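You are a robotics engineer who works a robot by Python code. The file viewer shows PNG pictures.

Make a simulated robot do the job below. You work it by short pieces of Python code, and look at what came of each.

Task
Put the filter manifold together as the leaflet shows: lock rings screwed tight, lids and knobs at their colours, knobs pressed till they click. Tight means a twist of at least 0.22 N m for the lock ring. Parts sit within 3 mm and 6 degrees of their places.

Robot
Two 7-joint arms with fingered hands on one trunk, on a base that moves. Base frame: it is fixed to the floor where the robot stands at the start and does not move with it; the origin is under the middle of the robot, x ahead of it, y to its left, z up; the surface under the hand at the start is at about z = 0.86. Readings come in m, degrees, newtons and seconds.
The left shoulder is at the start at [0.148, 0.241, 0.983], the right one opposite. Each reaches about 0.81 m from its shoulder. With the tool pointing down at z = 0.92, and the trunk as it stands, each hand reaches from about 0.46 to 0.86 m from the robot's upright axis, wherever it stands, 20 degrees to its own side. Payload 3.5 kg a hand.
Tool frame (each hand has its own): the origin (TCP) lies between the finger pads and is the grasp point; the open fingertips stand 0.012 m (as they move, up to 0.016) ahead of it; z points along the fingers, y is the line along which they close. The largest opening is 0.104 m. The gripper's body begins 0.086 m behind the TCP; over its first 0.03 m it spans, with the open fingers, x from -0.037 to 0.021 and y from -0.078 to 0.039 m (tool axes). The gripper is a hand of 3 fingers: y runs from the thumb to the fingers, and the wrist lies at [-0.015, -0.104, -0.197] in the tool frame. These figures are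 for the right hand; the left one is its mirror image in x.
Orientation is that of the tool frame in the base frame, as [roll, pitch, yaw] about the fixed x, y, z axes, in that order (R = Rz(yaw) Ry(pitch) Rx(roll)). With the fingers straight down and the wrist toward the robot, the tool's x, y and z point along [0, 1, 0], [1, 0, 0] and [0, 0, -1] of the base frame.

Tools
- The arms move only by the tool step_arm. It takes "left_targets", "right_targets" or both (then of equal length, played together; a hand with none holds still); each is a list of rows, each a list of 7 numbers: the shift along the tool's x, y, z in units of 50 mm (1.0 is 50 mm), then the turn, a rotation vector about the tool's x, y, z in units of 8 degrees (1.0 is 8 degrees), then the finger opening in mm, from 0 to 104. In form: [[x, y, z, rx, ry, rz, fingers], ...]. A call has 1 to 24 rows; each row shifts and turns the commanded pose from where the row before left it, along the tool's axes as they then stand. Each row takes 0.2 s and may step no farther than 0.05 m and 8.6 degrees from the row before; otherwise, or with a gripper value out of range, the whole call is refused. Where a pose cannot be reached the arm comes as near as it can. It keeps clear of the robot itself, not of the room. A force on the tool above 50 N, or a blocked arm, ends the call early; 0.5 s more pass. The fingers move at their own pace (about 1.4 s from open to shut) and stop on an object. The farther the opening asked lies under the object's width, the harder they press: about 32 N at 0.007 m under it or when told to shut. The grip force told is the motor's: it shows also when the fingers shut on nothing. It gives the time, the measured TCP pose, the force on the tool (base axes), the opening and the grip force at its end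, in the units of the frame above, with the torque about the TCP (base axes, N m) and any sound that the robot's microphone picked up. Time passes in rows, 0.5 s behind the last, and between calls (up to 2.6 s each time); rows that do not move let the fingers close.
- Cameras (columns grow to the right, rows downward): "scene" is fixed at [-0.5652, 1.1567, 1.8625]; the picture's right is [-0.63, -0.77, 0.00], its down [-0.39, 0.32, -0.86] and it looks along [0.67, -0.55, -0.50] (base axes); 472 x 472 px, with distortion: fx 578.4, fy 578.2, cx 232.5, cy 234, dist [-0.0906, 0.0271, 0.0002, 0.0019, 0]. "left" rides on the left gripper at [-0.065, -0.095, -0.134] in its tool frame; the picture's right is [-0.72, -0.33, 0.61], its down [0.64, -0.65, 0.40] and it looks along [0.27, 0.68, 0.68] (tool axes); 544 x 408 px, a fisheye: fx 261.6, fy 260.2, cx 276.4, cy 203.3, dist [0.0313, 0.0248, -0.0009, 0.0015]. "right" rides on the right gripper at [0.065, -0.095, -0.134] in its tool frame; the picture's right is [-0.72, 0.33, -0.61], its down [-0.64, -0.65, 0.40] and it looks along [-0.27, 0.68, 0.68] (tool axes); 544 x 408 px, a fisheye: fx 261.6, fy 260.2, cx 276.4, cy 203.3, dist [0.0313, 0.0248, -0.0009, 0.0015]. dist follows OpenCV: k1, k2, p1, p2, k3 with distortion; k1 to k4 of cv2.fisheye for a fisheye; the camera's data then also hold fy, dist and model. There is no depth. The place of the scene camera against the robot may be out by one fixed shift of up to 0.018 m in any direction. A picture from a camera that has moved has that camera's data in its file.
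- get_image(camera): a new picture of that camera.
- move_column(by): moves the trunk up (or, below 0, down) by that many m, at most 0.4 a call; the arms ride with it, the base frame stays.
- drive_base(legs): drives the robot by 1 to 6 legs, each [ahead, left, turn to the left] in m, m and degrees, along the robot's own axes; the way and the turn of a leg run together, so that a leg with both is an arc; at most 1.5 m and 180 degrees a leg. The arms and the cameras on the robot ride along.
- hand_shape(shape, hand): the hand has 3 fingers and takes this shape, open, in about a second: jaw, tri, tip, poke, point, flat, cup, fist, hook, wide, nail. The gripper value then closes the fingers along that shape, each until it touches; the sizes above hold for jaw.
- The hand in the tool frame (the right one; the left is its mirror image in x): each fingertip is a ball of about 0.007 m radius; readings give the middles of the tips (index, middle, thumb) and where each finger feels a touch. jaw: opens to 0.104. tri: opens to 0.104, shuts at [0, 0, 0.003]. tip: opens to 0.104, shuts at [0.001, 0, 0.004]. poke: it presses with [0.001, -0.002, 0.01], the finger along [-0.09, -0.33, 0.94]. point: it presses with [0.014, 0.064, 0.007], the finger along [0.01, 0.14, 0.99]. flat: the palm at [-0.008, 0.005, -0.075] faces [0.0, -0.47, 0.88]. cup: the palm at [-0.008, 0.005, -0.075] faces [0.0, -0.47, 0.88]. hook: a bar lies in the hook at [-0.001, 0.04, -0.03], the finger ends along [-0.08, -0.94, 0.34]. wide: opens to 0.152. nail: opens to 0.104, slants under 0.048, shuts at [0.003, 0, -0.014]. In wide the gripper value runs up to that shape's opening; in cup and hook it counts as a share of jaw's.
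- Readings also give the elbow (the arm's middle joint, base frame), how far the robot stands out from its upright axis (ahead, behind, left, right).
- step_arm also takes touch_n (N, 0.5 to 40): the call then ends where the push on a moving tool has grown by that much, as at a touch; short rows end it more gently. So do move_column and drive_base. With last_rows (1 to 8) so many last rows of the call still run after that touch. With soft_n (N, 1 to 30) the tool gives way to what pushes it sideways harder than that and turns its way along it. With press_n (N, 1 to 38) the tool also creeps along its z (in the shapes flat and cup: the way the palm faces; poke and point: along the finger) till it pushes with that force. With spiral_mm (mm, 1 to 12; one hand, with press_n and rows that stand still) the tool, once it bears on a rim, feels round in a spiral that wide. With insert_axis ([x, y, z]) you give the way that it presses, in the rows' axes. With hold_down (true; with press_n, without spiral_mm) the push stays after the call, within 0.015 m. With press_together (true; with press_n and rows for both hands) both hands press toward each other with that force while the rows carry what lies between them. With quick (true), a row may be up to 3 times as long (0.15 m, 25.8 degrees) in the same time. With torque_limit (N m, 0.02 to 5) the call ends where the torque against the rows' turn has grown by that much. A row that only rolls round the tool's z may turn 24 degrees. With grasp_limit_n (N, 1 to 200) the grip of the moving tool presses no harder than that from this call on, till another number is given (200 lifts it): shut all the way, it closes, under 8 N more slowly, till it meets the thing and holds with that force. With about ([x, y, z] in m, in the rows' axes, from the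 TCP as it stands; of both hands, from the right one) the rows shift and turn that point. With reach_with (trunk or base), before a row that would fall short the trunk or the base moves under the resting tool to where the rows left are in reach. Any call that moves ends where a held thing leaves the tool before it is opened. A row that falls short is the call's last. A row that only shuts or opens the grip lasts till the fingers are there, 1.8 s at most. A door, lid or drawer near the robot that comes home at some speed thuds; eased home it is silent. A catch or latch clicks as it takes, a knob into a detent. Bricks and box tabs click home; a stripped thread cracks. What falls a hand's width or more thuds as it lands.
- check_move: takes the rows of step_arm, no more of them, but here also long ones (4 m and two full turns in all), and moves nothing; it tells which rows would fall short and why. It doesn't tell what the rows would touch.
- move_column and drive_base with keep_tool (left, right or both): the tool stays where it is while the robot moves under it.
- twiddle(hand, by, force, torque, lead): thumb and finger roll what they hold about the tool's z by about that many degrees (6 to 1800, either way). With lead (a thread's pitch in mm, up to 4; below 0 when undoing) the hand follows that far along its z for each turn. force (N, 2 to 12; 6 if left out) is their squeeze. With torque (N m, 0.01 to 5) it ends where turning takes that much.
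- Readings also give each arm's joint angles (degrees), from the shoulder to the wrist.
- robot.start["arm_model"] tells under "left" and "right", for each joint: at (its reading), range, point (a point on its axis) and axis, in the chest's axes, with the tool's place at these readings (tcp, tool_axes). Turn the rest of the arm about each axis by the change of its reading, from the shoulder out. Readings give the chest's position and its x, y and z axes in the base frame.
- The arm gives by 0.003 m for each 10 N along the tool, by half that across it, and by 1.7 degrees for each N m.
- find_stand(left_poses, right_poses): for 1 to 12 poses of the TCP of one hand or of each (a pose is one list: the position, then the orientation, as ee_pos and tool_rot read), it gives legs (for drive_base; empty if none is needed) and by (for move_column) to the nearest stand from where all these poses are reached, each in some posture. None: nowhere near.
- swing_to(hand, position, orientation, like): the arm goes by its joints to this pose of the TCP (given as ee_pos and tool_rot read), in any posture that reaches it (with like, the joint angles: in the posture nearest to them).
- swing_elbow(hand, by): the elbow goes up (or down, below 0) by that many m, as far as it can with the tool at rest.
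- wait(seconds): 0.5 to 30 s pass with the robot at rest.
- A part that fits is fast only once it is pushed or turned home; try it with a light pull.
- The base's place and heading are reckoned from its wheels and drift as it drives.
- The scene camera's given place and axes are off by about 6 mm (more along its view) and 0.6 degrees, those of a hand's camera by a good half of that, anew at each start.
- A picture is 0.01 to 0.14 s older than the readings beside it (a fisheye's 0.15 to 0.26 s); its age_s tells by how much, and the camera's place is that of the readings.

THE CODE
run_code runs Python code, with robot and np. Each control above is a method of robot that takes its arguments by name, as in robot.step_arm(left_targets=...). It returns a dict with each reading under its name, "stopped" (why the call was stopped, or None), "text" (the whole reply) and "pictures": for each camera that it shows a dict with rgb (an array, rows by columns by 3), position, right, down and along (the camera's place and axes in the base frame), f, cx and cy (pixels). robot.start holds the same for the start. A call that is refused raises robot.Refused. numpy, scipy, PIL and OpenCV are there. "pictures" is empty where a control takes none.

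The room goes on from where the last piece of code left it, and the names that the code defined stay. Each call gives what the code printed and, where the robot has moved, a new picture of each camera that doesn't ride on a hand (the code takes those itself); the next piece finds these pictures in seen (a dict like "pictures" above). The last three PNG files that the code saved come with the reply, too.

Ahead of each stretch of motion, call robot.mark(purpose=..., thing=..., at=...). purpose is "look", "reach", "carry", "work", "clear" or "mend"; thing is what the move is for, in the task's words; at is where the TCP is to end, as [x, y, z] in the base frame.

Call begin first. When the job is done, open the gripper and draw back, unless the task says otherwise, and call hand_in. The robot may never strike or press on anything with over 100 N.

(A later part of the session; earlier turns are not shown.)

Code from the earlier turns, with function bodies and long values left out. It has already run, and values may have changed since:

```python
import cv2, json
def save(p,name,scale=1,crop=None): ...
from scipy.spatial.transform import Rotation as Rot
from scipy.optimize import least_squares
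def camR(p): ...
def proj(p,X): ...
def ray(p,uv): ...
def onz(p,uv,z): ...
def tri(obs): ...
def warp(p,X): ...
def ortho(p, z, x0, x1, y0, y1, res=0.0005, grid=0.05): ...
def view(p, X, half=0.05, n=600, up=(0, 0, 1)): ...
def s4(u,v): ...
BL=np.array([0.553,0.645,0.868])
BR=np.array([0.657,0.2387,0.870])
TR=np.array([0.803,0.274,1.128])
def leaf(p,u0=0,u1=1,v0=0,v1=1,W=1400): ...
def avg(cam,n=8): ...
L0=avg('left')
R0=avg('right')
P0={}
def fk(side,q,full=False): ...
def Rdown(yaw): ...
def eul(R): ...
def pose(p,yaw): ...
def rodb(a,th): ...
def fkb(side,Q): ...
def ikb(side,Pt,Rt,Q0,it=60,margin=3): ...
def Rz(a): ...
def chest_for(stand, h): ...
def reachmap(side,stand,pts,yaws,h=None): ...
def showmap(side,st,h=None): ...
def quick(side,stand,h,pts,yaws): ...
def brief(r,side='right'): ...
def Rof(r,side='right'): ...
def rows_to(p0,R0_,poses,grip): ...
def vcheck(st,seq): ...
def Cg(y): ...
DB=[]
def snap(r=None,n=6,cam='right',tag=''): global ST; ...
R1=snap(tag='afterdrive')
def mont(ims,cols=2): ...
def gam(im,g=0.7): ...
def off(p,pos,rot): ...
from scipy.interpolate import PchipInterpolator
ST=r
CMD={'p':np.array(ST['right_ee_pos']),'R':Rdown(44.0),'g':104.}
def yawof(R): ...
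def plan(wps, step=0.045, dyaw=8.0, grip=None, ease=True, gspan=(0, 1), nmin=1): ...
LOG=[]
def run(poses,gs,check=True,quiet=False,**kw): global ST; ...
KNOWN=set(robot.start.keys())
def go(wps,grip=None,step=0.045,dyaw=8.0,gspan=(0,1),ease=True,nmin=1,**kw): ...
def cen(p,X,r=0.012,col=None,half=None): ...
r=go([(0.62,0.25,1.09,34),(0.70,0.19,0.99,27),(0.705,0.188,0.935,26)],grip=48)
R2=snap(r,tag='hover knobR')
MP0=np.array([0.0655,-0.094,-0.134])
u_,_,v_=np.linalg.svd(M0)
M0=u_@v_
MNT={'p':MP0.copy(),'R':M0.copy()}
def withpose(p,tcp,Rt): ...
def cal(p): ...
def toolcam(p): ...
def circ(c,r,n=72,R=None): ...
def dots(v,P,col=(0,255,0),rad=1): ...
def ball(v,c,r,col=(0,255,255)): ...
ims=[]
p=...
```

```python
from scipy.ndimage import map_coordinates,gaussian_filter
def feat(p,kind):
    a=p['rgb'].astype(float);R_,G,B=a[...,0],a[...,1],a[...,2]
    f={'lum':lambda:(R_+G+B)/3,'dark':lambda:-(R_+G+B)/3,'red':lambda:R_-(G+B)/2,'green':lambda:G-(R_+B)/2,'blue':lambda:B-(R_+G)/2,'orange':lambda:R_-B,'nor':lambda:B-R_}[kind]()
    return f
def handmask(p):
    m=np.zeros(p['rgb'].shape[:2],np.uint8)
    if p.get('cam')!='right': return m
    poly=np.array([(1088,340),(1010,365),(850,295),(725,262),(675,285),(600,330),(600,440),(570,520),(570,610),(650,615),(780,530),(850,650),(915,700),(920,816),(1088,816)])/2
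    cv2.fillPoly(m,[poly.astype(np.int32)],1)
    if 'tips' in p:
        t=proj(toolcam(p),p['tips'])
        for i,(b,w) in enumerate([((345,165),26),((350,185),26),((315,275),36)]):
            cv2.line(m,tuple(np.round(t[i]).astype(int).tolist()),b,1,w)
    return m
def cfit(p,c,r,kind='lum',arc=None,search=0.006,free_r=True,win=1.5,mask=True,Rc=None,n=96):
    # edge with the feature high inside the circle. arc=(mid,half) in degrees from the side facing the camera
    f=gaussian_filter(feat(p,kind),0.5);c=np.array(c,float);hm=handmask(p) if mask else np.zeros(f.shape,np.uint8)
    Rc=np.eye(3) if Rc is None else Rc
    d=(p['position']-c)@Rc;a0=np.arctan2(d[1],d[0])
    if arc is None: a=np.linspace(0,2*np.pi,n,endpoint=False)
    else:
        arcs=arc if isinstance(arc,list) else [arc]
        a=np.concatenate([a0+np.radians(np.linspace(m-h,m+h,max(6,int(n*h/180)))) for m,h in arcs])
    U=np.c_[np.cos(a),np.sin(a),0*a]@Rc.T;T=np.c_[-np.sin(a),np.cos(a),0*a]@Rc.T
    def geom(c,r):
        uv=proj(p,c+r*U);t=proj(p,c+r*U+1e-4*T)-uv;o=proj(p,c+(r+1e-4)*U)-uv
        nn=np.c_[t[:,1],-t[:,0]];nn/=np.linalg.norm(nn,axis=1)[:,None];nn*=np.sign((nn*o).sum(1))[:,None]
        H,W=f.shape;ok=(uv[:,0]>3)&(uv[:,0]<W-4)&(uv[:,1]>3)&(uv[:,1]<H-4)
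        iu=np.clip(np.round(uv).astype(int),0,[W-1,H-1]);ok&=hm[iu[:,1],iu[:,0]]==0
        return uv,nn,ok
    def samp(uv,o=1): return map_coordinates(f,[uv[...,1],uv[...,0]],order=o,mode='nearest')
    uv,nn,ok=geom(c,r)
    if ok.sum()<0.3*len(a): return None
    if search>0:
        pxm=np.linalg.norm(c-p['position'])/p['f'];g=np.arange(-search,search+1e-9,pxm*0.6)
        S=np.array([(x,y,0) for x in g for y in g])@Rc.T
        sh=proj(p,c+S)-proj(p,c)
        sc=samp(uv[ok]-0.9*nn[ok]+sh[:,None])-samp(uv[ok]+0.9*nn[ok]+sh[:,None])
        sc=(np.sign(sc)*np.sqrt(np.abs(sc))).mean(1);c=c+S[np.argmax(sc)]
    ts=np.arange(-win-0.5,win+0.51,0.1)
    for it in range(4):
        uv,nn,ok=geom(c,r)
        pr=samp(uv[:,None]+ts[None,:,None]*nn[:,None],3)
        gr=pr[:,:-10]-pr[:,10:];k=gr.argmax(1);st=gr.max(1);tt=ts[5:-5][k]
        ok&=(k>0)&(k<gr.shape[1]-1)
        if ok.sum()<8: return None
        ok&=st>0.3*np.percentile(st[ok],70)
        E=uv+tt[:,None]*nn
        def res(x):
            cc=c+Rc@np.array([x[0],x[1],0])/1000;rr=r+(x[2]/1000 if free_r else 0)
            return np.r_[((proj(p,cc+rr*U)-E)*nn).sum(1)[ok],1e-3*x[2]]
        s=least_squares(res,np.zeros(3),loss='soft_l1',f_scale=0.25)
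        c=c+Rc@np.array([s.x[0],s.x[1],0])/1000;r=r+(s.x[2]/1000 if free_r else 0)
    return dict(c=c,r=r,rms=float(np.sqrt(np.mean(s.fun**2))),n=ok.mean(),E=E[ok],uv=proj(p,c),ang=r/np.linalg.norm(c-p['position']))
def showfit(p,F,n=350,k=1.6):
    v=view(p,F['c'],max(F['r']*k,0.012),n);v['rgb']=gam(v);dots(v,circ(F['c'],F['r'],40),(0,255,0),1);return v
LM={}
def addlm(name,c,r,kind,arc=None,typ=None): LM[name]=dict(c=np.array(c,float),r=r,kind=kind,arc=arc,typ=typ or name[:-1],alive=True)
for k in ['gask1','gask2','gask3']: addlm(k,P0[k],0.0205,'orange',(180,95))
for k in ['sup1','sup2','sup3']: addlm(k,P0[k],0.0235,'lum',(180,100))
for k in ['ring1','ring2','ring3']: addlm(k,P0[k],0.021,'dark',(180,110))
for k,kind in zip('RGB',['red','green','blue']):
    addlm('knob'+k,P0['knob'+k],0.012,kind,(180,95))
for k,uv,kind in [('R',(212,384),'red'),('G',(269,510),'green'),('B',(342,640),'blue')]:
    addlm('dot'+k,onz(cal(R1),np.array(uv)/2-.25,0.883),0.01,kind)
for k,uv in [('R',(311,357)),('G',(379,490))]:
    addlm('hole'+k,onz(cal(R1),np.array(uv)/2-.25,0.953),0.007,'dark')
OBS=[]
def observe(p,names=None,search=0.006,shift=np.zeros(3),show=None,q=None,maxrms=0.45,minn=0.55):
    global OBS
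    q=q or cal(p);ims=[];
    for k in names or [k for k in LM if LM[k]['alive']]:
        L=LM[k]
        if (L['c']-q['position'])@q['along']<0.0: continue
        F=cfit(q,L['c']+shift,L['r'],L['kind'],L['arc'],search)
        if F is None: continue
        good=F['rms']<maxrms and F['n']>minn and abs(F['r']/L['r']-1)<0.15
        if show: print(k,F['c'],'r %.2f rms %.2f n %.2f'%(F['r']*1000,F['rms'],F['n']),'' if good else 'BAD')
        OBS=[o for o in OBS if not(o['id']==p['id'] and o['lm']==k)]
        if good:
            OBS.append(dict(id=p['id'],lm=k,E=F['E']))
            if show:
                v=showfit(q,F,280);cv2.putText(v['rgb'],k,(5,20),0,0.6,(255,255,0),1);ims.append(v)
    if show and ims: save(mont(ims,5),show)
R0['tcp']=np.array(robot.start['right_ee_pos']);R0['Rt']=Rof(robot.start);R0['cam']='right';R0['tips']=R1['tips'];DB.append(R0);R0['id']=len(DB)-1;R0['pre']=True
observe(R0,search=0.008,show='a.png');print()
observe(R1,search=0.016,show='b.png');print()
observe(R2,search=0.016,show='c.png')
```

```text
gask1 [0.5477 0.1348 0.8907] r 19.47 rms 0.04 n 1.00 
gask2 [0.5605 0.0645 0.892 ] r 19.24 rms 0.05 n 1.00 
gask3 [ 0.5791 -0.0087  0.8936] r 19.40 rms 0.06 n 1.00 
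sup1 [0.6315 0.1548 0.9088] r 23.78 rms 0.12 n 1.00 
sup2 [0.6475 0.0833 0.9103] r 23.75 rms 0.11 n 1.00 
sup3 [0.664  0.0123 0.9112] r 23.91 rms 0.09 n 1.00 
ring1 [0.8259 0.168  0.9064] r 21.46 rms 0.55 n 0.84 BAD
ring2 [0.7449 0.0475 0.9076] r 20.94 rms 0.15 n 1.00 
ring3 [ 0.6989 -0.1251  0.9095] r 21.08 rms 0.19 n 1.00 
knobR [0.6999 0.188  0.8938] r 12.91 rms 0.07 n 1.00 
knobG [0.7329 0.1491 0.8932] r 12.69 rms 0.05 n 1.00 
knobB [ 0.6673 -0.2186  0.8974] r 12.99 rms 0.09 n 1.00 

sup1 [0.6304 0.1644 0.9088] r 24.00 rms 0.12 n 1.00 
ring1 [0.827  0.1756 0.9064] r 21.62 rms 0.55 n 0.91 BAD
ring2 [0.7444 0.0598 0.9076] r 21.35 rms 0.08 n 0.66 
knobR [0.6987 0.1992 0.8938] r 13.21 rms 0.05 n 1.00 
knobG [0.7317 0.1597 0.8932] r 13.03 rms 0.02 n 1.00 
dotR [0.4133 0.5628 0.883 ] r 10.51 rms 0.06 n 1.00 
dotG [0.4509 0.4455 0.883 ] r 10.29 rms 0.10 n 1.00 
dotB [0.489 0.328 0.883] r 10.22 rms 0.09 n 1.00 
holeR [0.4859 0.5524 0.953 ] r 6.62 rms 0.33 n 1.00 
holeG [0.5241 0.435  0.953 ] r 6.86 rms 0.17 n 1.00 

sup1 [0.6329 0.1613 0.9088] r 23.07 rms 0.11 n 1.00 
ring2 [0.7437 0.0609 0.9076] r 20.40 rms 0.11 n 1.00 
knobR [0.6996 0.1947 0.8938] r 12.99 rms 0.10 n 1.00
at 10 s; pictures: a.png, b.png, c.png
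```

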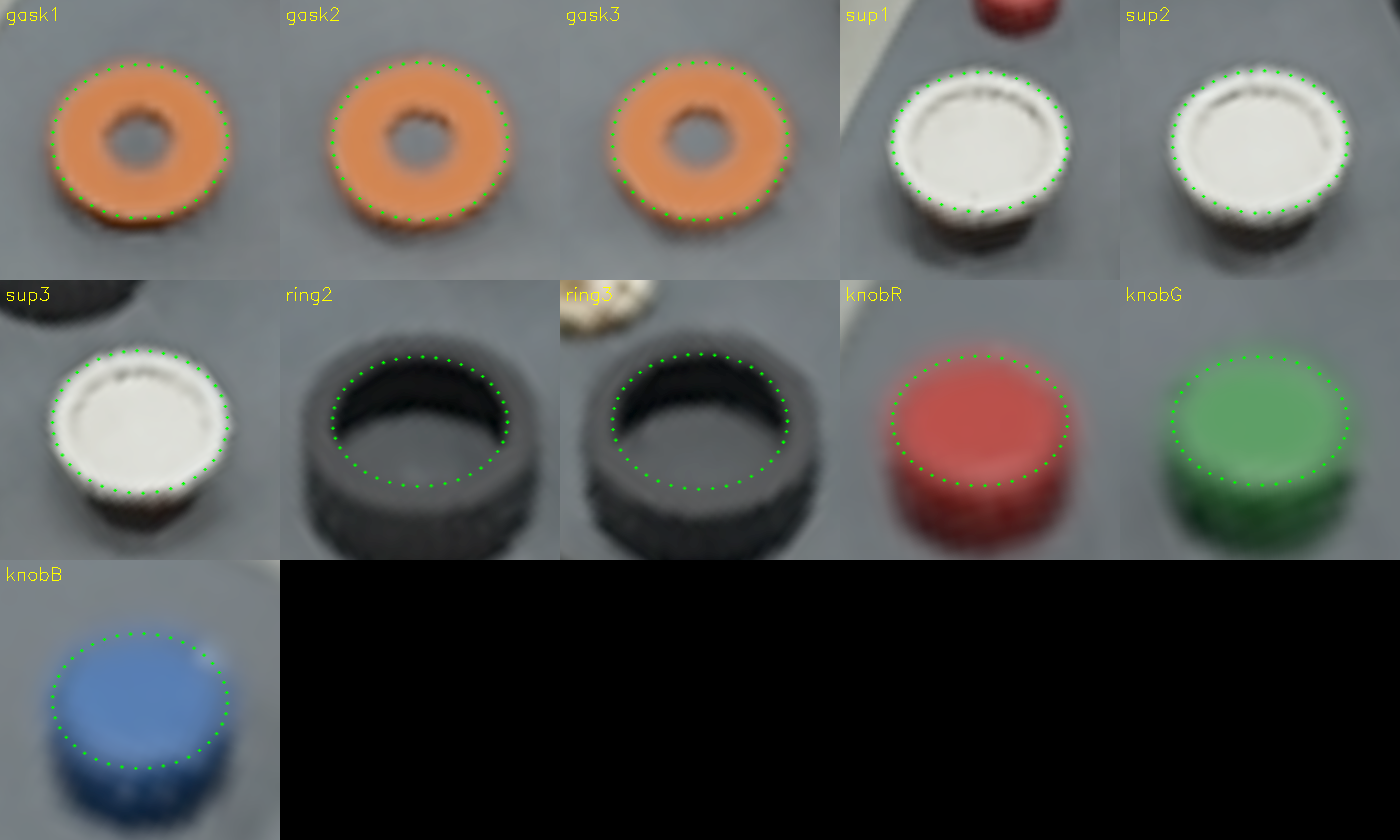

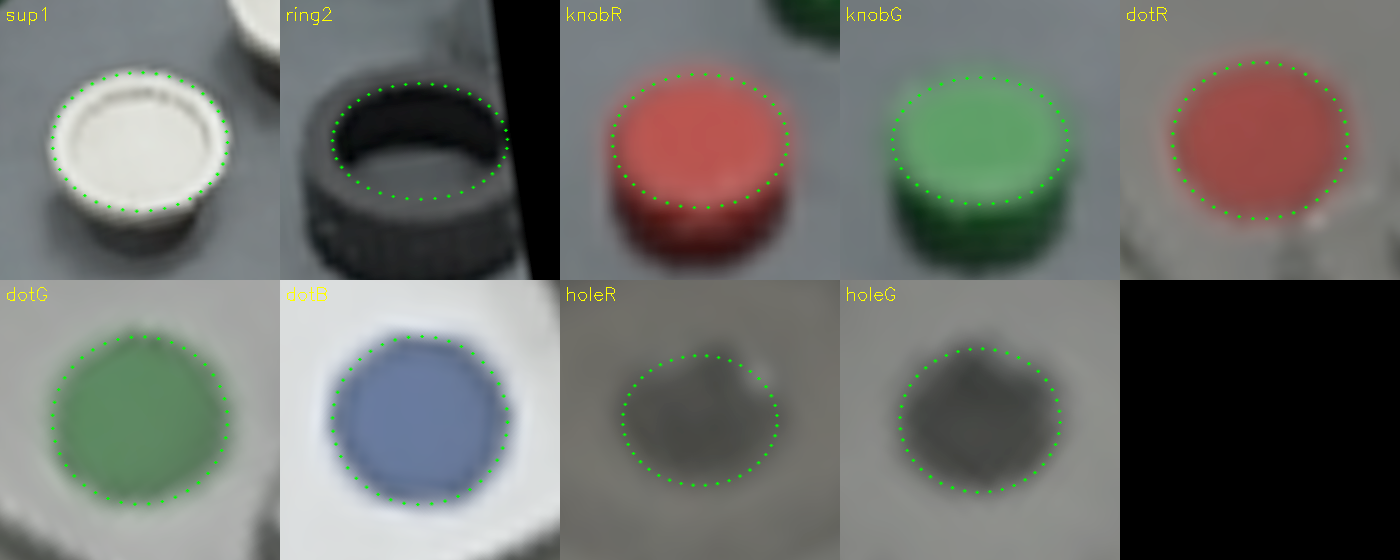

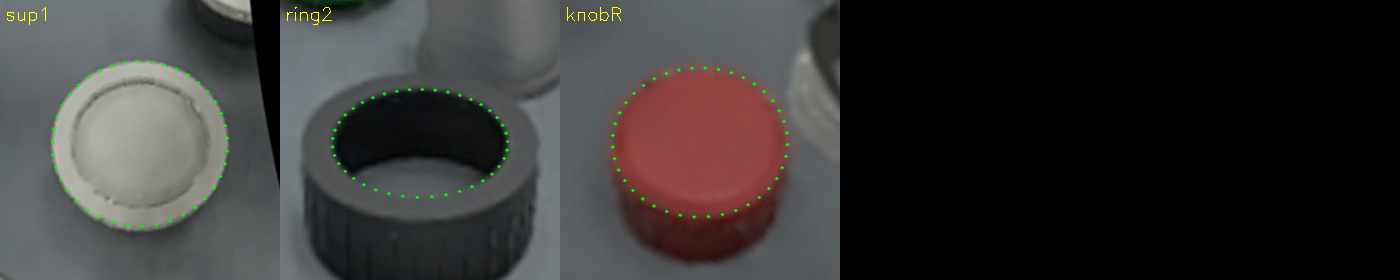

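```python
LF={'O':BL+np.array([-0.004,0.011,0]),'ex':(BR-BL)/np.linalg.norm(BR-BL)}
e_=(TR-BR);e_-=LF['ex']*(e_@LF['ex']);LF['ey']=e_/np.linalg.norm(e_);LF['n']=np.cross(LF['ex'],LF['ey'])
PRE=np.array([0.0,0.011,0.0]) # dx,dy,deg
def est(p):
    # best pose of a picture
    tcp=p['tcp'].copy();Rt=p['Rt']
    if p.get('pre'): Rp=Rz(PRE[2]);tcp=Rp@(tcp-[0.6,0.2,0])+[0.6+PRE[0],0.2+PRE[1],0];Rt=Rp@Rt
    d=p.get('d',np.zeros(6))
    return withpose(p,tcp+d[:3]/1000,Rot.from_rotvec(np.radians(d[3:])).as_matrix()@Rt)
LRES=0.0008
def leafrect(q):
    u=np.arange(0,0.42,LRES);v=np.arange(0,0.30,LRES)
    X=LF['O']+u[None,:,None]*LF['ex']+v[:,None,None]*LF['ey']
    uv=proj(q,X).astype(np.float32)
    im=cv2.remap(q['rgb'],uv[...,0],uv[...,1],cv2.INTER_CUBIC).astype(np.float32).mean(2)
    hm=cv2.dilate(handmask(q),np.ones((9,9),np.uint8))|(cv2.dilate((q['rgb'].max(2)<6).astype(np.uint8),np.ones((5,5),np.uint8)))
    ok=cv2.remap(1-hm,uv[...,0],uv[...,1],cv2.INTER_NEAREST,borderValue=0)
    D=np.linalg.norm(X-q['position'],axis=-1);cs=np.abs((X-q['position'])@LF['n'])/D
    return im,(ok>0)&(cs>0.35),X,D/q['f']/np.sqrt(cs)
LMATCH=[]
def leafmatch(pa,pb,srch=10,hw=16):
    qa,qb=est(pa),est(pb);A,oa,X,ra=leafrect(qa);B,ob,_,rb=leafrect(qb)
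    A=cv2.GaussianBlur(A,(0,0),1.2);B=cv2.GaussianBlur(B,(0,0),1.2)
    k=2*hw+1;m=(cv2.erode(oa.astype(np.uint8),np.ones((k,k),np.uint8),borderValue=0)&cv2.erode(ob.astype(np.uint8),np.ones((k+6,k+6),np.uint8),borderValue=0))
    e=hw+srch+1;m[:e]=0;m[-e:]=0;m[:,:e]=0;m[:,-e:]=0
    cs=cv2.goodFeaturesToTrack(A,60,0.03,16,mask=m,blockSize=15)
    ua=[];ub=[]
    if cs is None: return None
    for x,y in cs.reshape(-1,2).astype(int):
        T=A[y-hw:y+hw+1,x-hw:x+hw+1];S=B[y-hw-srch:y+hw+srch+1,x-hw-srch:x+hw+srch+1]
        C=cv2.matchTemplate(S,T,cv2.TM_CCOEFF_NORMED);j,i=np.unravel_index(C.argmax(),C.shape)
        if C[j,i]<0.88 or min(i,j)==0 or max(i,j)==2*srch: continue
        g=np.array([(C[j,i+1]-C[j,i-1])/2,(C[j+1,i]-C[j-1,i])/2]);hxy=(C[j+1,i+1]-C[j+1,i-1]-C[j-1,i+1]+C[j-1,i-1])/4
        H=np.array([[C[j,i+1]-2*C[j,i]+C[j,i-1],hxy],[hxy,C[j+1,i]-2*C[j,i]+C[j-1,i]]]);s=-np.linalg.solve(H,g)
        if np.abs(s).max()>1: continue
        dx,dy=i-srch+s[0],j-srch+s[1]
        ua.append(proj(qa,X[y,x]));ub.append(proj(qb,X[y,x]+LRES*(dx*LF['ex']+dy*LF['ey'])))
    if len(ua)<3: return None
    return dict(a=pa['id'],b=pb['id'],ua=np.array(ua),ub=np.array(ub))
def camrays(p,uv):
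    q=dict(p);q['right'],q['down'],q['along']=np.eye(3);return ray(q,uv)
def addleaf(pa,pb,**k):
    global LMATCH
    LMATCH=[m for m in LMATCH if (m['a'],m['b'])!=(pa['id'],pb['id'])]
    m=leafmatch(pa,pb,**k)
    if m: m['ca']=camrays(pa,m['ua']);m['cb']=camrays(pb,m['ub']);LMATCH.append(m)
    return len(m['ua']) if m else 0
BIAS={}
def circ_res(pos,Rc,cr,c,r,f=261.):
    d=cr@Rc.T;t=(c[2]-pos[2])/d[:,2];P=pos+d*t[:,None];v=P[:,:2]-c[:2];rho=np.linalg.norm(v,axis=1);u=np.c_[v/rho[:,None],0*rho]
    T=np.c_[-u[:,1],u[:,0],0*rho];nn=np.cross(d,T);nn/=np.linalg.norm(nn,axis=1)[:,None]
    return (rho-r)*np.abs((nn*u).sum(1))/t*f
def leaf_res(qa,qb,m,O,n):
    da=m['ca']@qa[1].T;db=m['cb']@qb[1].T
    ta=((O-qa[0])@n)/(da@n);tb=((O-qb[0])@n)/(db@n)
    e=(qa[0]+da*ta[:,None])-(qb[0]+db*tb[:,None])
    return (np.c_[e@LF['ex'],e@LF['ey']]/np.hypot(ta,tb)[:,None]*261).ravel()
TIPOBS=[]
def BA(ids=None,verbose=True,fix_mount=False):
    global PRE
    ids=ids or sorted({o['id'] for o in OBS}|{m['a'] for m in LMATCH}|{m['b'] for m in LMATCH})
    ob=[o for o in OBS if o['id'] in ids];lm=[m for m in LMATCH if m['a'] in ids and m['b'] in ids]
    for o in ob:
        if 'cr' not in o: o['cr']=camrays(DB[o['id']],o['E'][::max(1,len(o['E'])//16)])
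    names=sorted({o['lm'] for o in ob});typs=sorted({LM[k]['typ'] for k in names})
    I={};x0=[]
    def add(k,v): I[k]=slice(len(x0),len(x0)+len(v));x0.extend(v)
    add('m',list((MNT['p']-MP0)*1000)+list(np.degrees(Rot.from_matrix(MNT['R']@M0.T).as_rotvec())));add('pre',[PRE[0]*1000,PRE[1]*1000,PRE[2]]);add('lf',[0,0,0])
    for i in ids: add(i,list(DB[i].get('d',np.zeros(6))))
    for k in names: add('L'+k,list(LM[k]['c'][:2]*1000))
    for t in typs:
        k=[k for k in names if LM[k]['typ']==t][0];add('T'+t,[LM[k]['c'][2]*1000,LM[k]['r']*1000,BIAS.get(t,0)])
    x0=np.array(x0,float);Cl=LF['O']+0.21*LF['ex']+0.12*LF['ey']
    def poses(x):
        m=x[I['m']];mp=MP0+m[:3]/1000;mR=Rot.from_rotvec(np.radians(m[3:])).as_matrix()@M0;out={}
        D=np.array([x[I[i]] for i in ids]);RD=Rot.from_rotvec(np.radians(D[:,3:])).as_matrix()
        for j,i in enumerate(ids):
            p=DB[i];tcp=p['tcp'];Rt=p['Rt']
            if p.get('pre'): pr=x[I['pre']];Rp=Rz(pr[2]);tcp=Rp@(tcp-[0.6,0.2,0])+[0.6+pr[0]/1000,0.2+pr[1]/1000,0];Rt=Rp@Rt
            Rt=RD[j]@Rt;out[i]=(tcp+D[j,:3]/1000+Rt@mp,Rt@mR)
        return out,mp,mR
    def plane(x):
        l=x[I['lf']];n=LF['n']+l[1]/100*LF['ex']+l[2]/100*LF['ey'];return Cl+l[0]/1000*LF['n'],n/np.linalg.norm(n)
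    def parts(x):
        Q,mp,mR=poses(x);R=[]
        for o in ob:
            t=x[I['T'+LM[o['lm']]['typ']]];c=np.r_[x[I['L'+o['lm']]],t[0]]/1000
            R.append((circ_res(*Q[o['id']],o['cr'],c,t[1]/1000)-t[2])/0.3)
        O,n=plane(x)
        for m in lm: R.append(leaf_res(Q[m['a']],Q[m['b']],m,O,n)/0.2)
        for cr,t in TIPOBS:
            d=mR@cr;e=t-mp;e=e/np.linalg.norm(e)-d;R.append(e*261/1.2)
        R.append(x[I['m']]/[3,3,3,.4,.4,.4]);R.append(x[I['pre']]/[15,15,1.5]);R.append(x[I['lf']]/[20,10,10])
        for i in ids: R.append(x[I[i]]/[.7,.7,.7,.08,.08,.08])
        for t in typs: R.append((x[I['T'+t]]-np.r_[x0[I['T'+t]][:2],0])/[8,3,0.2])
        return R
    s=least_squares(lambda x:np.concatenate(parts(x)),x0,loss='soft_l1',f_scale=2.0,max_nfev=15);x=s.x
    cov=np.linalg.inv(s.jac.T@s.jac);sd=np.sqrt(np.diag(cov))
    _,MNT['p'],MNT['R']=poses(x);pr=x[I['pre']];PRE=np.array([pr[0]/1000,pr[1]/1000,pr[2]])
    for i in ids: DB[i]['d']=x[I[i]].copy()
    for k in LM:
        if LM[k]['typ'] in typs:
            t=x[I['T'+LM[k]['typ']]];LM[k]['c'][2]=t[0]/1000;LM[k]['r']=t[1]/1000;BIAS[LM[k]['typ']]=t[2]
        if k in names: LM[k]['c'][:2]=x[I['L'+k]]/1000
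    O,n=plane(x);Rr=Rot.from_rotvec(np.cross(LF['n'],n)).as_matrix()
    R=parts(x)
    LF['ex']=Rr@LF['ex'];LF['ey']=Rr@LF['ey'];LF['n']=Rr@LF['n'];LF['O']=O-0.21*LF['ex']-0.12*LF['ey']
    if verbose:
        print('mount',x[I['m']].round(2),'sd',sd[I['m']].round(2),'pre',pr.round(2),'cost',round(s.cost,1),len(s.fun))
        for i in ids: print(i,DB[i].get('tag'),x[I[i]].round(2))
        for t in typs: print(t,x[I['T'+t]].round(2),'sd',sd[I['T'+t]].round(2))
        print('bad',[(o['id'],o['lm'],round(float(np.sqrt(np.mean(r_**2))*0.3),2)) for o,r_ in zip(ob,R) if np.sqrt(np.mean(r_**2))>1.1])
        print('leaf',[(m['a'],m['b'],len(m['ua']),round(float(np.median(np.abs(r_))*0.2),2)) for m,r_ in zip(lm,R[len(ob):])])
# fingertip observations (ball centres read off the zoomed views)
for p,shifts in ((R1,[(-24,-10),(-22,-10)]),(R2,[(-24,-4),(-27,-12)])):
    v=view(toolcam(p),[0,0,0],0.065,800,up=(0,0,-1))
    for t,s in zip(p['tips'][:2],shifts):
        d=ray(v,proj(v,t)+s);TIPOBS.append((M0.T@d,t))
for k in ['gask1','gask2','gask3']: LM[k]['r']=0.0194
for k in LM:
    if k[:3] not in('dot','hol'): LM[k]['c']+=[-0.004,0.011,0]
print(addleaf(R1,R2,srch=16),addleaf(R0,R1,srch=16),addleaf(R0,R2,srch=16))
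BA()
print(addleaf(R1,R2),addleaf(R0,R1),addleaf(R0,R2))
BA()
print({k:LM[k]['c'] for k in LM})
```

```text
10 19 30
mount [-1.99 -3.63  0.03 -0.01  0.12  0.17] sd [1.3  2.   1.95 0.18 0.13 0.32] pre [0.33 6.41 0.31] cost 60.5 580
0 afterdrive [ 1.4   0.25 -0.53  0.06 -0.04  0.04]
2 hover knobR [-1.16  3.92  3.19 -0.05  0.   -0.06]
3 None [ 0.01 -0.12 -0.18  0.04  0.04 -0.  ]
dot [881.41  10.24   0.06] sd [8.04 0.42 0.2 ]
gask [887.78  19.54   0.  ] sd [8.15 0.54 0.2 ]
hole [950.77   6.97  -0.09] sd [8.11 0.4  0.2 ]
knob [890.36  13.53  -0.17] sd [3.05 0.17 0.09]
ring [901.77  21.48  -0.02] sd [3.07 0.25 0.12]
sup [906.29  23.75   0.16] sd [2.93 0.19 0.09]
bad [(0, 'holeR', 0.34)]
leaf [(0, 2, 10, 0.02), (3, 0, 19, 0.03), (3, 2, 30, 0.04)]
13 19 31
mount [-2.08 -4.28 -0.63  0.11  0.16  0.28] sd [0.98 1.97 1.88 0.16 0.12 0.23] pre [-2.03 -1.24  0.34] cost 40.1 588
0 afterdrive [ 0.18 -0.24 -0.26  0.01 -0.01  0.01]
2 hover knobR [-0.18  0.24 -0.07 -0.04  0.01 -0.02]
3 None [-0.   -0.    0.47  0.05 -0.01  0.  ]
dot [881.41  10.26   0.06] sd [7.99 0.42 0.2 ]
gask [887.8  19.6   0. ] sd [7.95 0.54 0.2 ]
hole [950.77   6.97  -0.09] sd [7.99 0.4  0.2 ]
knob [884.49  13.75  -0.17] sd [2.23 0.16 0.09]
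ring [896.1   21.85  -0.04] sd [2.25 0.23 0.12]
sup [900.88  24.14   0.15] sd [2.21 0.16 0.09]
bad [(0, 'holeR', 0.34)]
leaf [(0, 2, 13, 0.02), (3, 0, 19, 0.02), (3, 2, 31, 0.02)]
{'gask1': array([0.5435, 0.1334, 0.8878]), 'gask2': array([0.5568, 0.0625, 0.8878]), 'gask3': array([ 0.5766, -0.0115,  0.8878]), 'sup1': array([0.6311, 0.1557, 0.9009]), 'sup2': array([0.6484, 0.083 , 0.9009]), 'sup3': array([0.6661, 0.0103, 0.9009]), 'ring1': array([0.8209, 0.1766, 0.8961]), 'ring2': array([0.7499, 0.0467, 0.8961]), 'ring3': array([ 0.7039, -0.1313,  0.8961]), 'knobR': array([0.7019, 0.1903, 0.8845]), 'knobG': array([0.7347, 0.1501, 0.8845]), 'knobB': array([ 0.6707, -0.2273,  0.8845]), 'dotR': array([0.4116, 0.5592, 0.8814]), 'dotG': array([0.4489, 0.4411, 0.8814]), 'dotB': array([0.4865, 0.323 , 0.8814]), 'holeR': array([0.485 , 0.5486, 0.9508]), 'holeG': array([0.5228, 0.4303, 0.9508])}
at 10 s; pictures: none, as the robot has not moved
```

```python
for i in range(3): BA(verbose=False)
BA()
print({k:LM[k]['c'] for k in LM if k[:4] in('knob','sup1')})
q=est(R2)
# bottom edge of knob and ring give the mat level
for k,kind,rr in [('knobR','red',LM['knobR']['r']),('ring2','dark',0.0295)]:
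    for z in np.arange(0.860,0.876,0.003):
        F=cfit(q,np.r_[LM[k]['c'][:2],z],rr,kind,(0,70),0.006,free_r=False)
        if F: print(k,round(z,3),(F['c']-LM[k]['c'])[:2]*1000,round(F['rms'],2))
```

```text
mount [-2.45 -3.21  0.47  0.1   0.17  0.33] sd [0.97 1.89 1.81 0.16 0.12 0.23] pre [-2.53 -0.86  0.34] cost 39.1 588
0 afterdrive [ 0.16 -0.25 -0.2   0.01 -0.01  0.01]
2 hover knobR [-0.15  0.26 -0.28 -0.04  0.01 -0.02]
3 None [-0.01 -0.    0.5   0.05 -0.01  0.  ]
dot [881.41  10.23   0.06] sd [7.99 0.42 0.2 ]
gask [887.79  19.55   0.  ] sd [7.95 0.54 0.2 ]
hole [950.77   6.95  -0.09] sd [7.99 0.4  0.2 ]
knob [882.93  13.77  -0.17] sd [2.16 0.16 0.09]
ring [894.53  21.89  -0.05] sd [2.18 0.23 0.12]
sup [899.33  24.18   0.15] sd [2.14 0.16 0.09]
bad [(0, 'holeR', 0.34)]
leaf [(0, 2, 13, 0.02), (3, 0, 19, 0.02), (3, 2, 31, 0.02)]
{'sup1': array([0.6323, 0.1558, 0.8993]), 'knobR': array([0.7032, 0.1904, 0.8829]), 'knobG': array([0.7361, 0.1501, 0.8829]), 'knobB': array([ 0.6715, -0.2277,  0.8829])}
knobR 0.86 [ 3.5971 -0.0144] 0.21
knobR 0.863 [2.1473 0.117 ] 0.21
knobR 0.866 [0.7093 0.2357] 0.22
knobR 0.869 [ 6.9353 -0.8322] 0.44
knobR 0.872 [ 5.3667 -0.6569] 0.38
knobR 0.875 [ 3.792  -0.4608] 0.32
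ring2 0.86 [ 4.5444 -4.18  ] 0.23
ring2 0.863 [ 2.5559 -2.2385] 0.16
ring2 0.866 [ 0.5616 -0.3453] 0.11
ring2 0.869 [-1.4184  1.5635] 0.13
ring2 0.872 [-3.413   3.4426] 0.21
ring2 0.875 [-5.415   5.3799] 0.31
at 10 s; pictures: none, as the robot has not moved
```

```python
def tcpest(p): 
    q=est(p);return q['tcp'],q['Rt']
def cyaw():
    y=yawof(CMD['R']);return y+360 if y<-120 else y
def rel(p,target):
    # commanded position that brings the true TCP (as estimated in picture p) to target
    return CMD['p']+np.array(target)-tcpest(p)[0]
def grip(g,n=1,**kw):
    return run([(CMD['p'].copy(),CMD['R'].copy())]*n,[float(g)]*n,check=False,**kw)
t,Rt=tcpest(R2);tg=np.r_[LM['knobR']['c'][:2],0.881]-Rt@np.array([-0.0015,0,0]);c=rel(R2,tg);print(tg,c)
r=go([(c[0],c[1],c[2]+0.025,26),(c[0],c[1],c[2],26)],step=0.02,grip=42)
R3=snap(r,tag='at knobR');R3['tips']=np.array(r['right_fingertips'])
r=grip(0);print(r['text'])
R4=snap(r,tag='grip knobR');R4['tips']=np.array(r['right_fingertips'])
save(mont([gam(view(toolcam(p),[0,0,0],0.05,700,up=(0,0,-1))) for p in (R3,R4)]),'a.png')
```

```text
[0.7026 0.1917 0.881 ] [0.7028 0.1916 0.879 ]
stopped: None | t 11.4 | pos [0.7018, 0.1918, 0.8807] rot [179.9, 0.2, 116.4] F [-0.1, 1.0, -0.3] M [0.01, 0.01, -0.01] w 0.0421 gf 0.1
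   meas-cmd mm [-1.   0.2  1.7] {"right joints allow a turn about the tool's z of": [140.0, -30.0]}
stopped: None | t 13.5 | pos [0.7018, 0.1918, 0.8807] rot [179.9, 0.2, 116.4] F [0.5, 0.1, -0.2] M [0.01, -0.02, 0.0] w 0.0 gf 22.4
   meas-cmd mm [-1.   0.2  1.7] {'left_mean force': [0.07, 0.15, -0.07], 'right_mean force': [-0.01, -0.04, 0.01], "right joints allow a turn about the tool's z of": [140.0, -30.0]}
clock: 13.5
left_ee_pos: [0.1527, 0.6678, 1.1558]
left_tool_rot: [-179.9, -0.1, 133.9]
left_wrist_force: [-0.1, -0.2, 1.1]
left_mean force: [0.07, 0.15, -0.07]
left_moment: [0.01, -0.03, 0.04]
left_grip_width: 0.1034
left_gripper_force: 0.1
left_shape: jaw
left_fingertips: [[-0.0055, 0.0581, 0.0029], [0.0108, 0.0588, 0.0044], [0.0003, -0.0594, 0.0026]]
left_joint angles: [127.6, 80.2, -104.7, 122.6, 78.7, -74.3, 44.1]
left_elbow: [-0.2011, 0.5731, 1.2917]
right_ee_pos: [0.7018, 0.1918, 0.8807]
right_tool_rot: [179.9, 0.2, 116.4]
right_wrist_force: [0.5, 0.1, -0.2]
right_mean force: [-0.01, -0.04, 0.01]
right_moment: [0.01, -0.02, 0.0]
right_grip_width: 0.0
right_gripper_force: 22.4
right_shape: jaw
right_fingertips: [[0.006, 0.0051, 0.0038], [-0.0106, 0.0024, 0.0048], [0.0002, -0.0068, 0.0033]]
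right_joint angles: [85.5, 63.0, -111.9, 102.2, 34.7, -50.4, 86.1]
right_elbow: [0.5758, -0.1067, 1.2153]
right joints allow a turn about the tool's z of: [140.0, -30.0]
trunk travel left (down, up): [-0.352, 0.402]
robot x, y, heading: [0.0776, 0.1061, 44.2]
stands out: [0.551, 0.24, 0.6, 0.568]
chest position: [0.1028, 0.1275, 1.2557]
chest axes: [[0.7161, 0.692, -0.091], [-0.6949, 0.7191, 0.0], [0.0654, 0.0632, 0.9959]]
at 13 s; pictures: scene, a.png
```

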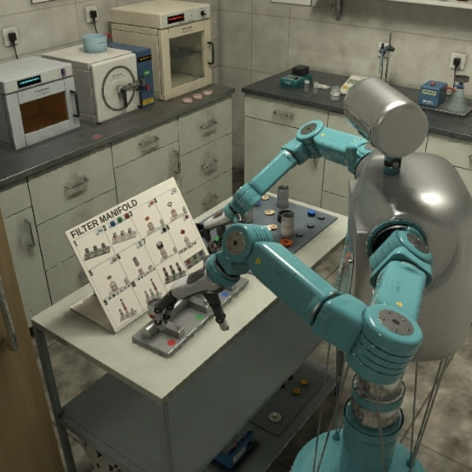

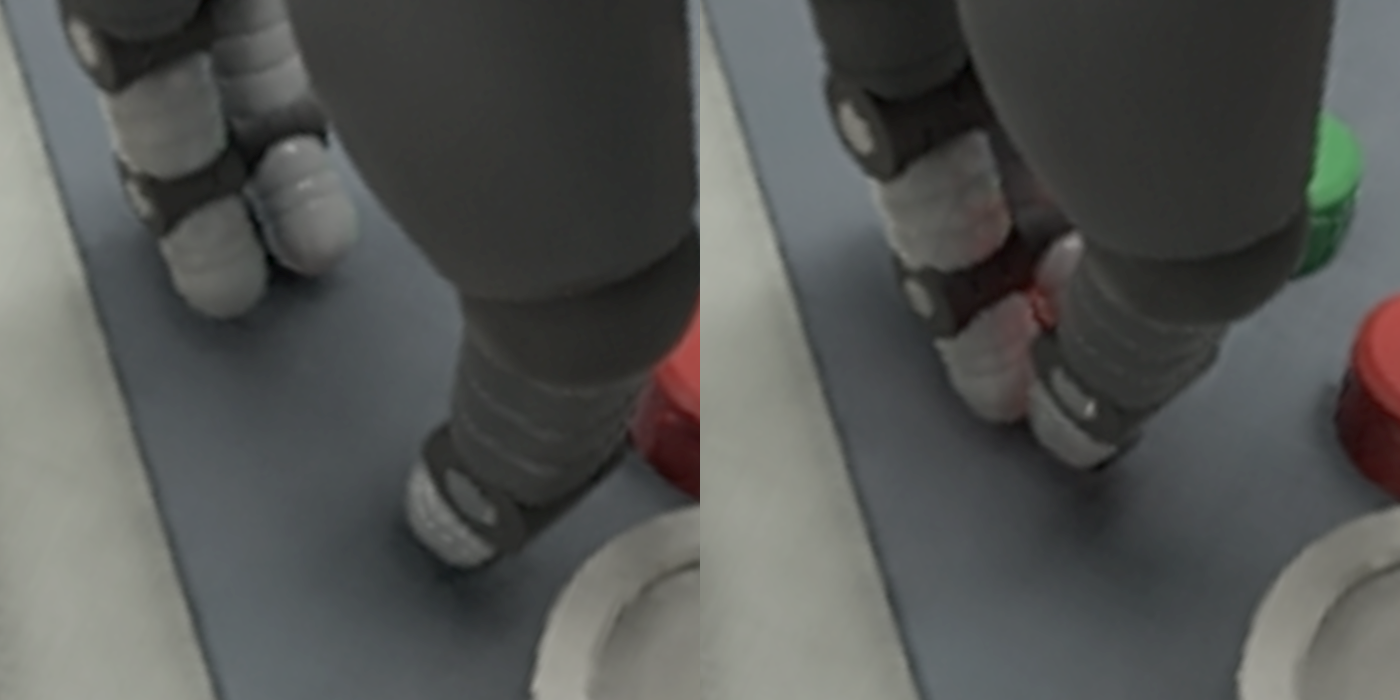

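```python
save(R3,'a.png',2);save(R4,'b.png',2)
save(mont([ortho(est(p),0.883,0.6,0.8,0.08,0.28,0.0004) for p in (R1,R2,R3,R4)]),'c.png')
print(LOG[-2])
```

```text
clock: 11.4
left_ee_pos: [0.1526, 0.6678, 1.1558]
left_tool_rot: [-179.9, -0.1, 133.9]
left_wrist_force: [0.3, -0.1, -0.6]
left_moment: [0.02, 0.01, -0.01]
left_grip_width: 0.1034
left_gripper_force: 0.1
left_shape: jaw
left_fingertips: [[-0.0055, 0.0581, 0.0029], [0.0108, 0.0588, 0.0044], [0.0003, -0.0594, 0.0026]]
left_joint angles: [127.6, 80.2, -104.7, 122.6, 78.7, -74.3, 44.1]
left_elbow: [-0.2011, 0.5731, 1.2917]
right_ee_pos: [0.7018, 0.1918, 0.8807]
right_tool_rot: [179.9, 0.2, 116.4]
right_wrist_force: [-0.1, 1.0, -0.3]
right_moment: [0.01, 0.01, -0.01]
right_grip_width: 0.0421
right_gripper_force: 0.1
right_shape: jaw
right_fingertips: [[0.0062, 0.0283, 0.0043], [-0.0106, 0.0278, 0.0038], [0.0005, -0.0293, 0.0025]]
right_joint angles: [85.5, 62.9, -111.9, 102.2, 34.8, -50.3, 86.1]
right_elbow: [0.5758, -0.1067, 1.2153]
right joints allow a turn about the tool's z of: [140.0, -30.0]
trunk travel left (down, up): [-0.352, 0.402]
robot x, y, heading: [0.0776, 0.1061, 44.2]
stands out: [0.569, 0.24, 0.6, 0.568]
chest position: [0.1027, 0.1275, 1.2557]
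chest axes: [[0.7161, 0.692, -0.091], [-0.6949, 0.7191, 0.0], [0.0654, 0.0632, 0.9959]]
at 13 s; pictures: a.png, b.png, c.png
```

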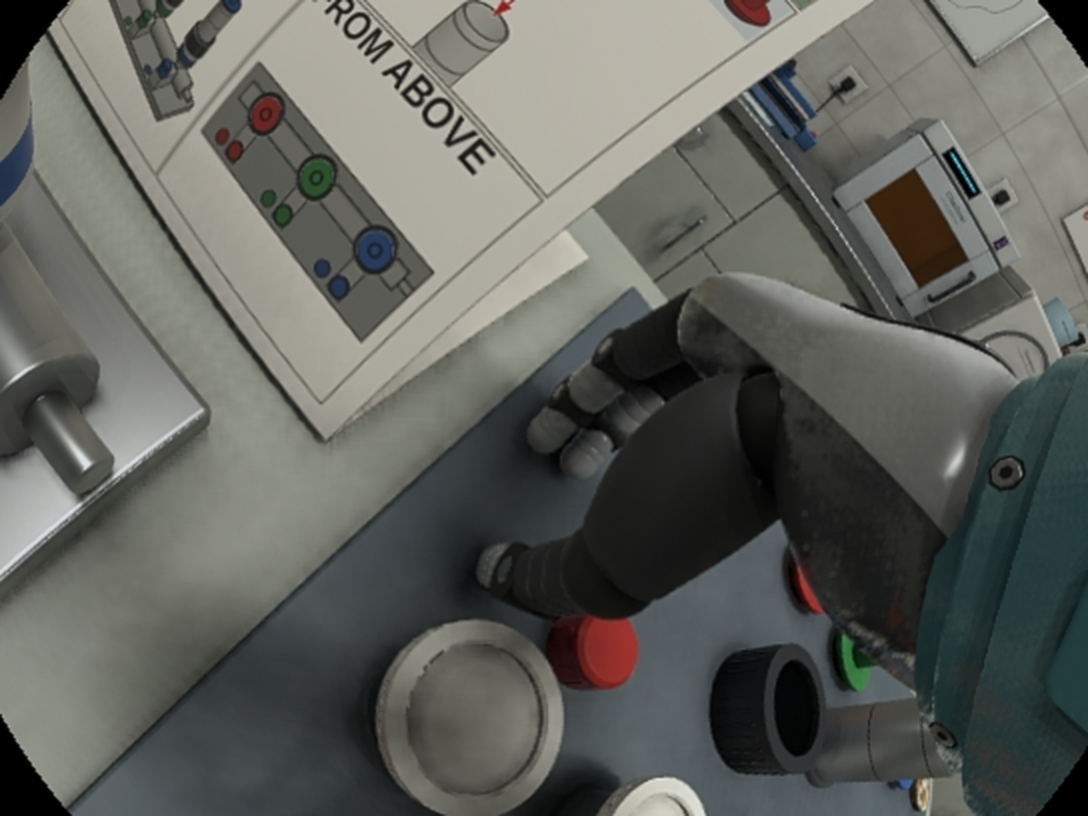

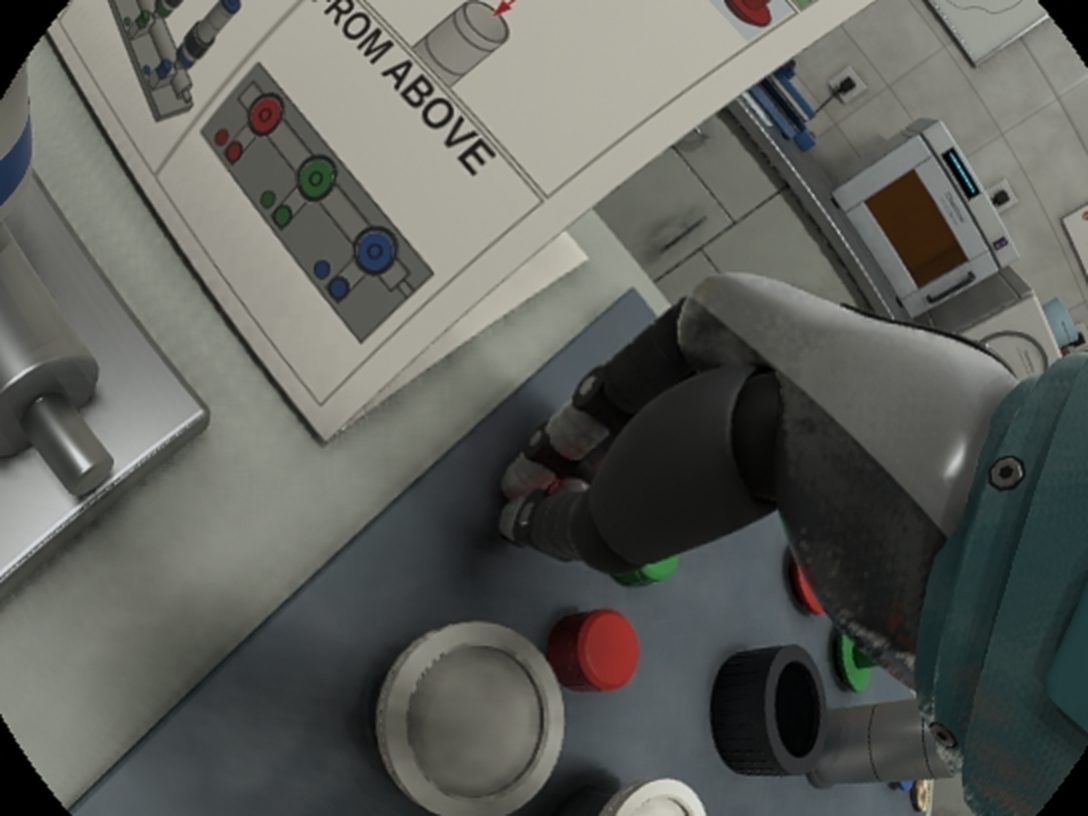

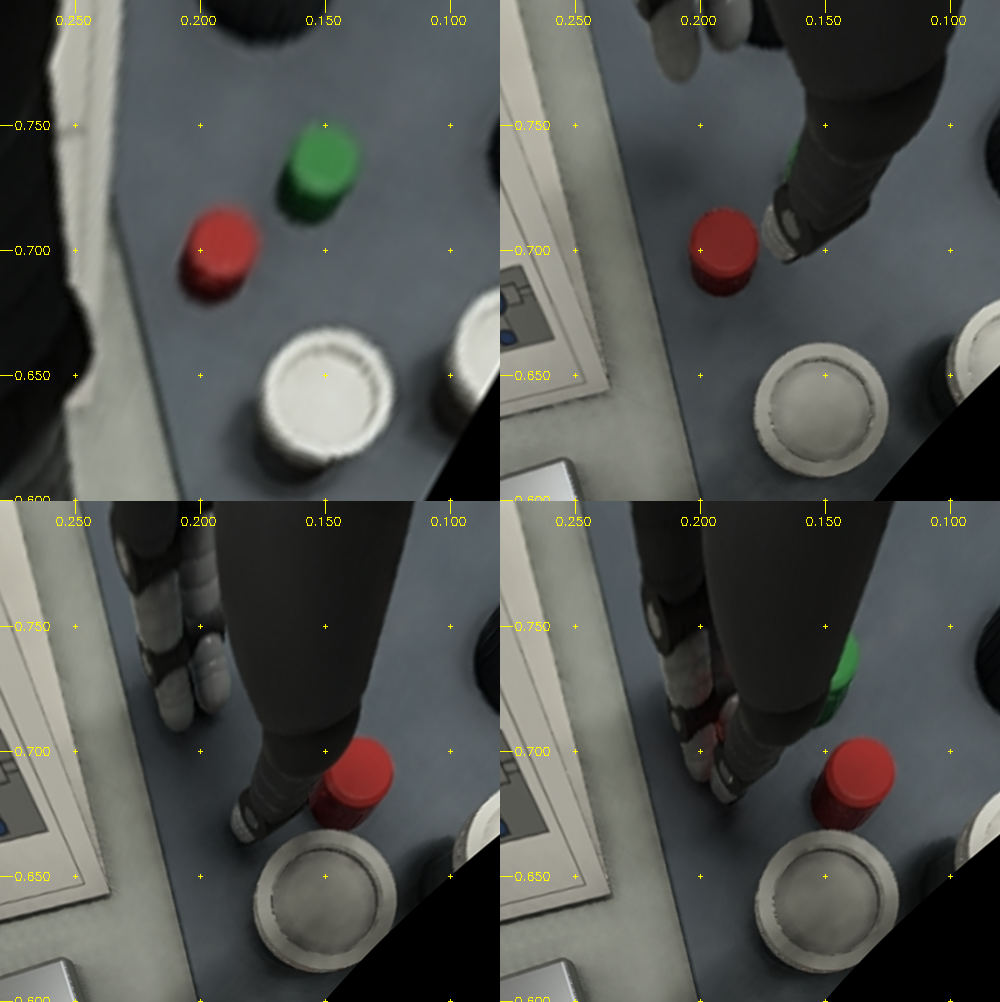

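```python
R3['tips']=np.array([[0.0062,0.0283,0.0043],[-0.0106,0.0278,0.0038],[0.0005,-0.0293,0.0025]])
LM['knobR']['alive']=False
addlm('knobR2',[0.692,0.135,LM['knobR']['c'][2]],LM['knobR']['r'],'red',(180,95),typ='knob')
observe(R4,search=0.005,show='a.png')
print(addleaf(R2,R4),addleaf(R0,R4))
for i in range(2): BA(verbose=False)
BA()
print({k:LM[k]['c'] for k in LM if k[:4] in('knob','sup1')})
def chk(wps):
    ps=[(np.array(w[:3]),Rdown(w[3])) for w in wps]
    c=robot.check_move(right_targets=rows_to(CMD['p'],CMD['R'],ps,CMD['g']));return c.get('right hand would fall short')
for y in (70,80,90,100):
    print(y,chk([(0.70,0.185,0.93,35),(0.692,0.135,0.93,y),(0.692,0.135,0.88,y),(0.692,0.135,0.96,y),(0.5,0.3,1.02,100),(0.425,0.53,0.97,105),(0.425,0.53,0.91,105)]))
```

```text
sup1 [0.6338 0.1558 0.8993] r 24.53 rms 0.12 n 0.79 
ring2 [0.7543 0.0455 0.8945] r 22.09 rms 0.08 n 1.00 
knobR2 [0.692  0.1356 0.8829] r 13.57 rms 0.13 n 0.82 
13 12
mount [-2.44 -3.61  0.33  0.07  0.15  0.27] sd [0.93 1.89 1.81 0.14 0.11 0.22] pre [-1.73 -0.46  0.37] cost 46.7 706
0 afterdrive [ 0.31 -0.31 -0.22 -0.01 -0.03  0.04]
2 hover knobR [ 0.19  0.68  0.3  -0.06  0.    0.01]
3 None [-0.   -0.    0.55  0.05 -0.02  0.  ]
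5 grip knobR [-0.51 -0.31 -0.64  0.02  0.02 -0.06]
dot [881.41  10.24   0.06] sd [7.99 0.42 0.2 ]
gask [887.79  19.56   0.  ] sd [7.95 0.54 0.2 ]
hole [950.77   6.95  -0.09] sd [7.99 0.4  0.2 ]
knob [883.99  13.67  -0.14] sd [2.02 0.14 0.08]
ring [895.69  21.85  -0.05] sd [2.   0.18 0.1 ]
sup [900.34  24.13   0.15] sd [2.   0.13 0.08]
bad [(0, 'holeR', 0.34)]
leaf [(0, 2, 13, 0.02), (3, 0, 19, 0.02), (3, 2, 31, 0.02), (2, 5, 13, 0.02), (3, 5, 12, 0.03)]
{'sup1': array([0.6324, 0.1561, 0.9003]), 'knobR': array([0.7032, 0.1907, 0.884 ]), 'knobG': array([0.7361, 0.1506, 0.884 ]), 'knobB': array([ 0.6722, -0.2268,  0.884 ]), 'knobR2': array([0.6899, 0.1361, 0.884 ])}
70 None
80 None
90 None
100 None
at 13 s; pictures: scene, a.png
```

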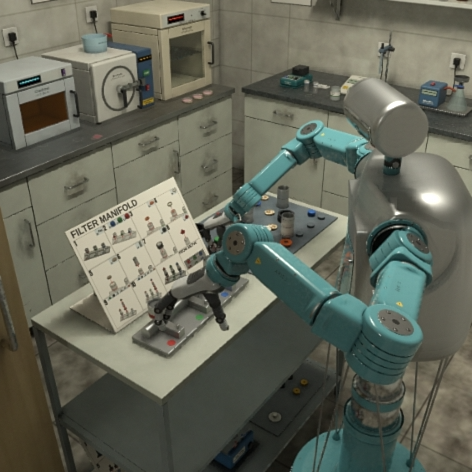

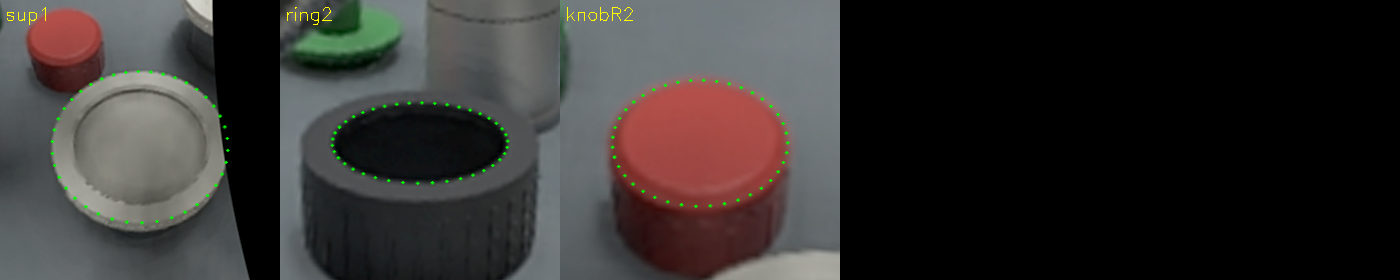

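```python
def snap(r=None,n=6,cam='right',tag=''):
    global ST
    if r is not None: ST=r
    p=avg(cam,n)
    p['tcp']=np.array(ST[cam+'_ee_pos']);p['Rt']=Rof(ST,cam);p['cam']=cam;p['tag']=tag;p['tips']=np.array(ST[cam+'_fingertips']);p['cmd']=CMD['p'].copy()
    DB.append(p);p['id']=len(DB)-1
    return p
k=LM['knobR2']['c']
robot.mark(purpose='mend',thing='red knob',at=[k[0],k[1],0.881])
r=go([(0.702,0.19,0.915,28),(0.697,0.165,0.932,52),(k[0],k[1],0.925,85)],grip=50,gspan=(0.1,0.9))
R5=snap(r,tag='hover knobR2');save(R5,'r.png',2)
observe(R5,search=0.006,show='a.png');print(addleaf(R2,R5),addleaf(R1,R5))
for i in range(2): BA(verbose=False)
BA();print({k:LM[k]['c'] for k in LM if k[:4] in('knob','sup1')})
```

```text
stopped: None | t 15.8 | pos [0.6906, 0.1358, 0.923] rot [179.8, 0.0, 175.0] F [0.0, 0.6, 0.0] M [0.01, 0.01, -0.01] w 0.0483 gf 0.0
   meas-cmd mm [ 0.7 -0.3 -2. ] {"right joints allow a turn about the tool's z of": [0.0, -140.0]}
gask1 [0.5519 0.13   0.8878] r 19.14 rms 0.04 n 1.00 
gask2 [0.5655 0.0609 0.8878] r 19.20 rms 0.07 n 0.64 
sup1 [0.6344 0.1536 0.9003] r 24.28 rms 0.16 n 1.00 
sup2 [0.6523 0.0812 0.9003] r 24.24 rms 0.11 n 1.00 
ring1 [0.8388 0.18   0.8957] r 12.36 rms 0.44 n 0.48 BAD
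ring2 [0.7541 0.0454 0.8957] r 22.00 rms 0.11 n 0.48 BAD
dotG [0.4557 0.4412 0.8814] r 9.95 rms 0.58 n 0.68 BAD
dotB [0.483  0.3166 0.8814] r 10.37 rms 0.58 n 0.53 BAD
knobR2 [0.6919 0.1338 0.884 ] r 13.79 rms 0.19 n 0.70 
28 19
mount [-2.86 -1.92  1.82  0.06  0.13  0.29] sd [0.71 0.94 1.03 0.09 0.08 0.19] pre [-2.24 -0.01  0.4 ] cost 71.7 893
0 afterdrive [ 0.43 -0.5  -0.42 -0.03 -0.04  0.08]
2 hover knobR [ 0.46  0.81  0.22 -0.05  0.02  0.09]
3 None [-0.   -0.    1.12  0.06 -0.04  0.  ]
5 grip knobR [-0.27 -0.16 -0.85  0.04  0.03 -0.  ]
6 hover knobR2 [-0.62 -0.07  0.05  0.01 -0.02 -0.49]
dot [881.41  10.2    0.06] sd [7.99 0.42 0.2 ]
gask [879.45  20.07  -0.12] sd [1.19 0.17 0.11]
hole [950.77   6.92  -0.09] sd [7.99 0.39 0.2 ]
knob [881.65  13.7   -0.11] sd [1.06 0.13 0.07]
ring [893.69  21.94  -0.07] sd [1.11 0.17 0.1 ]
sup [898.1   24.23   0.15] sd [1.04 0.1  0.07]
bad [(0, 'holeR', 0.34)]
leaf [(0, 2, 13, 0.02), (3, 0, 19, 0.01), (3, 2, 31, 0.02), (2, 5, 13, 0.02), (3, 5, 12, 0.02), (2, 6, 28, 0.03), (0, 6, 19, 0.02)]
{'sup1': array([0.6347, 0.1562, 0.8981]), 'knobR': array([0.7057, 0.1911, 0.8816]), 'knobG': array([0.7386, 0.1509, 0.8816]), 'knobB': array([ 0.6747, -0.2277,  0.8816]), 'knobR2': array([0.6924, 0.1362, 0.8816])}
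at 16 s; pictures: scene, r.png, a.png
```

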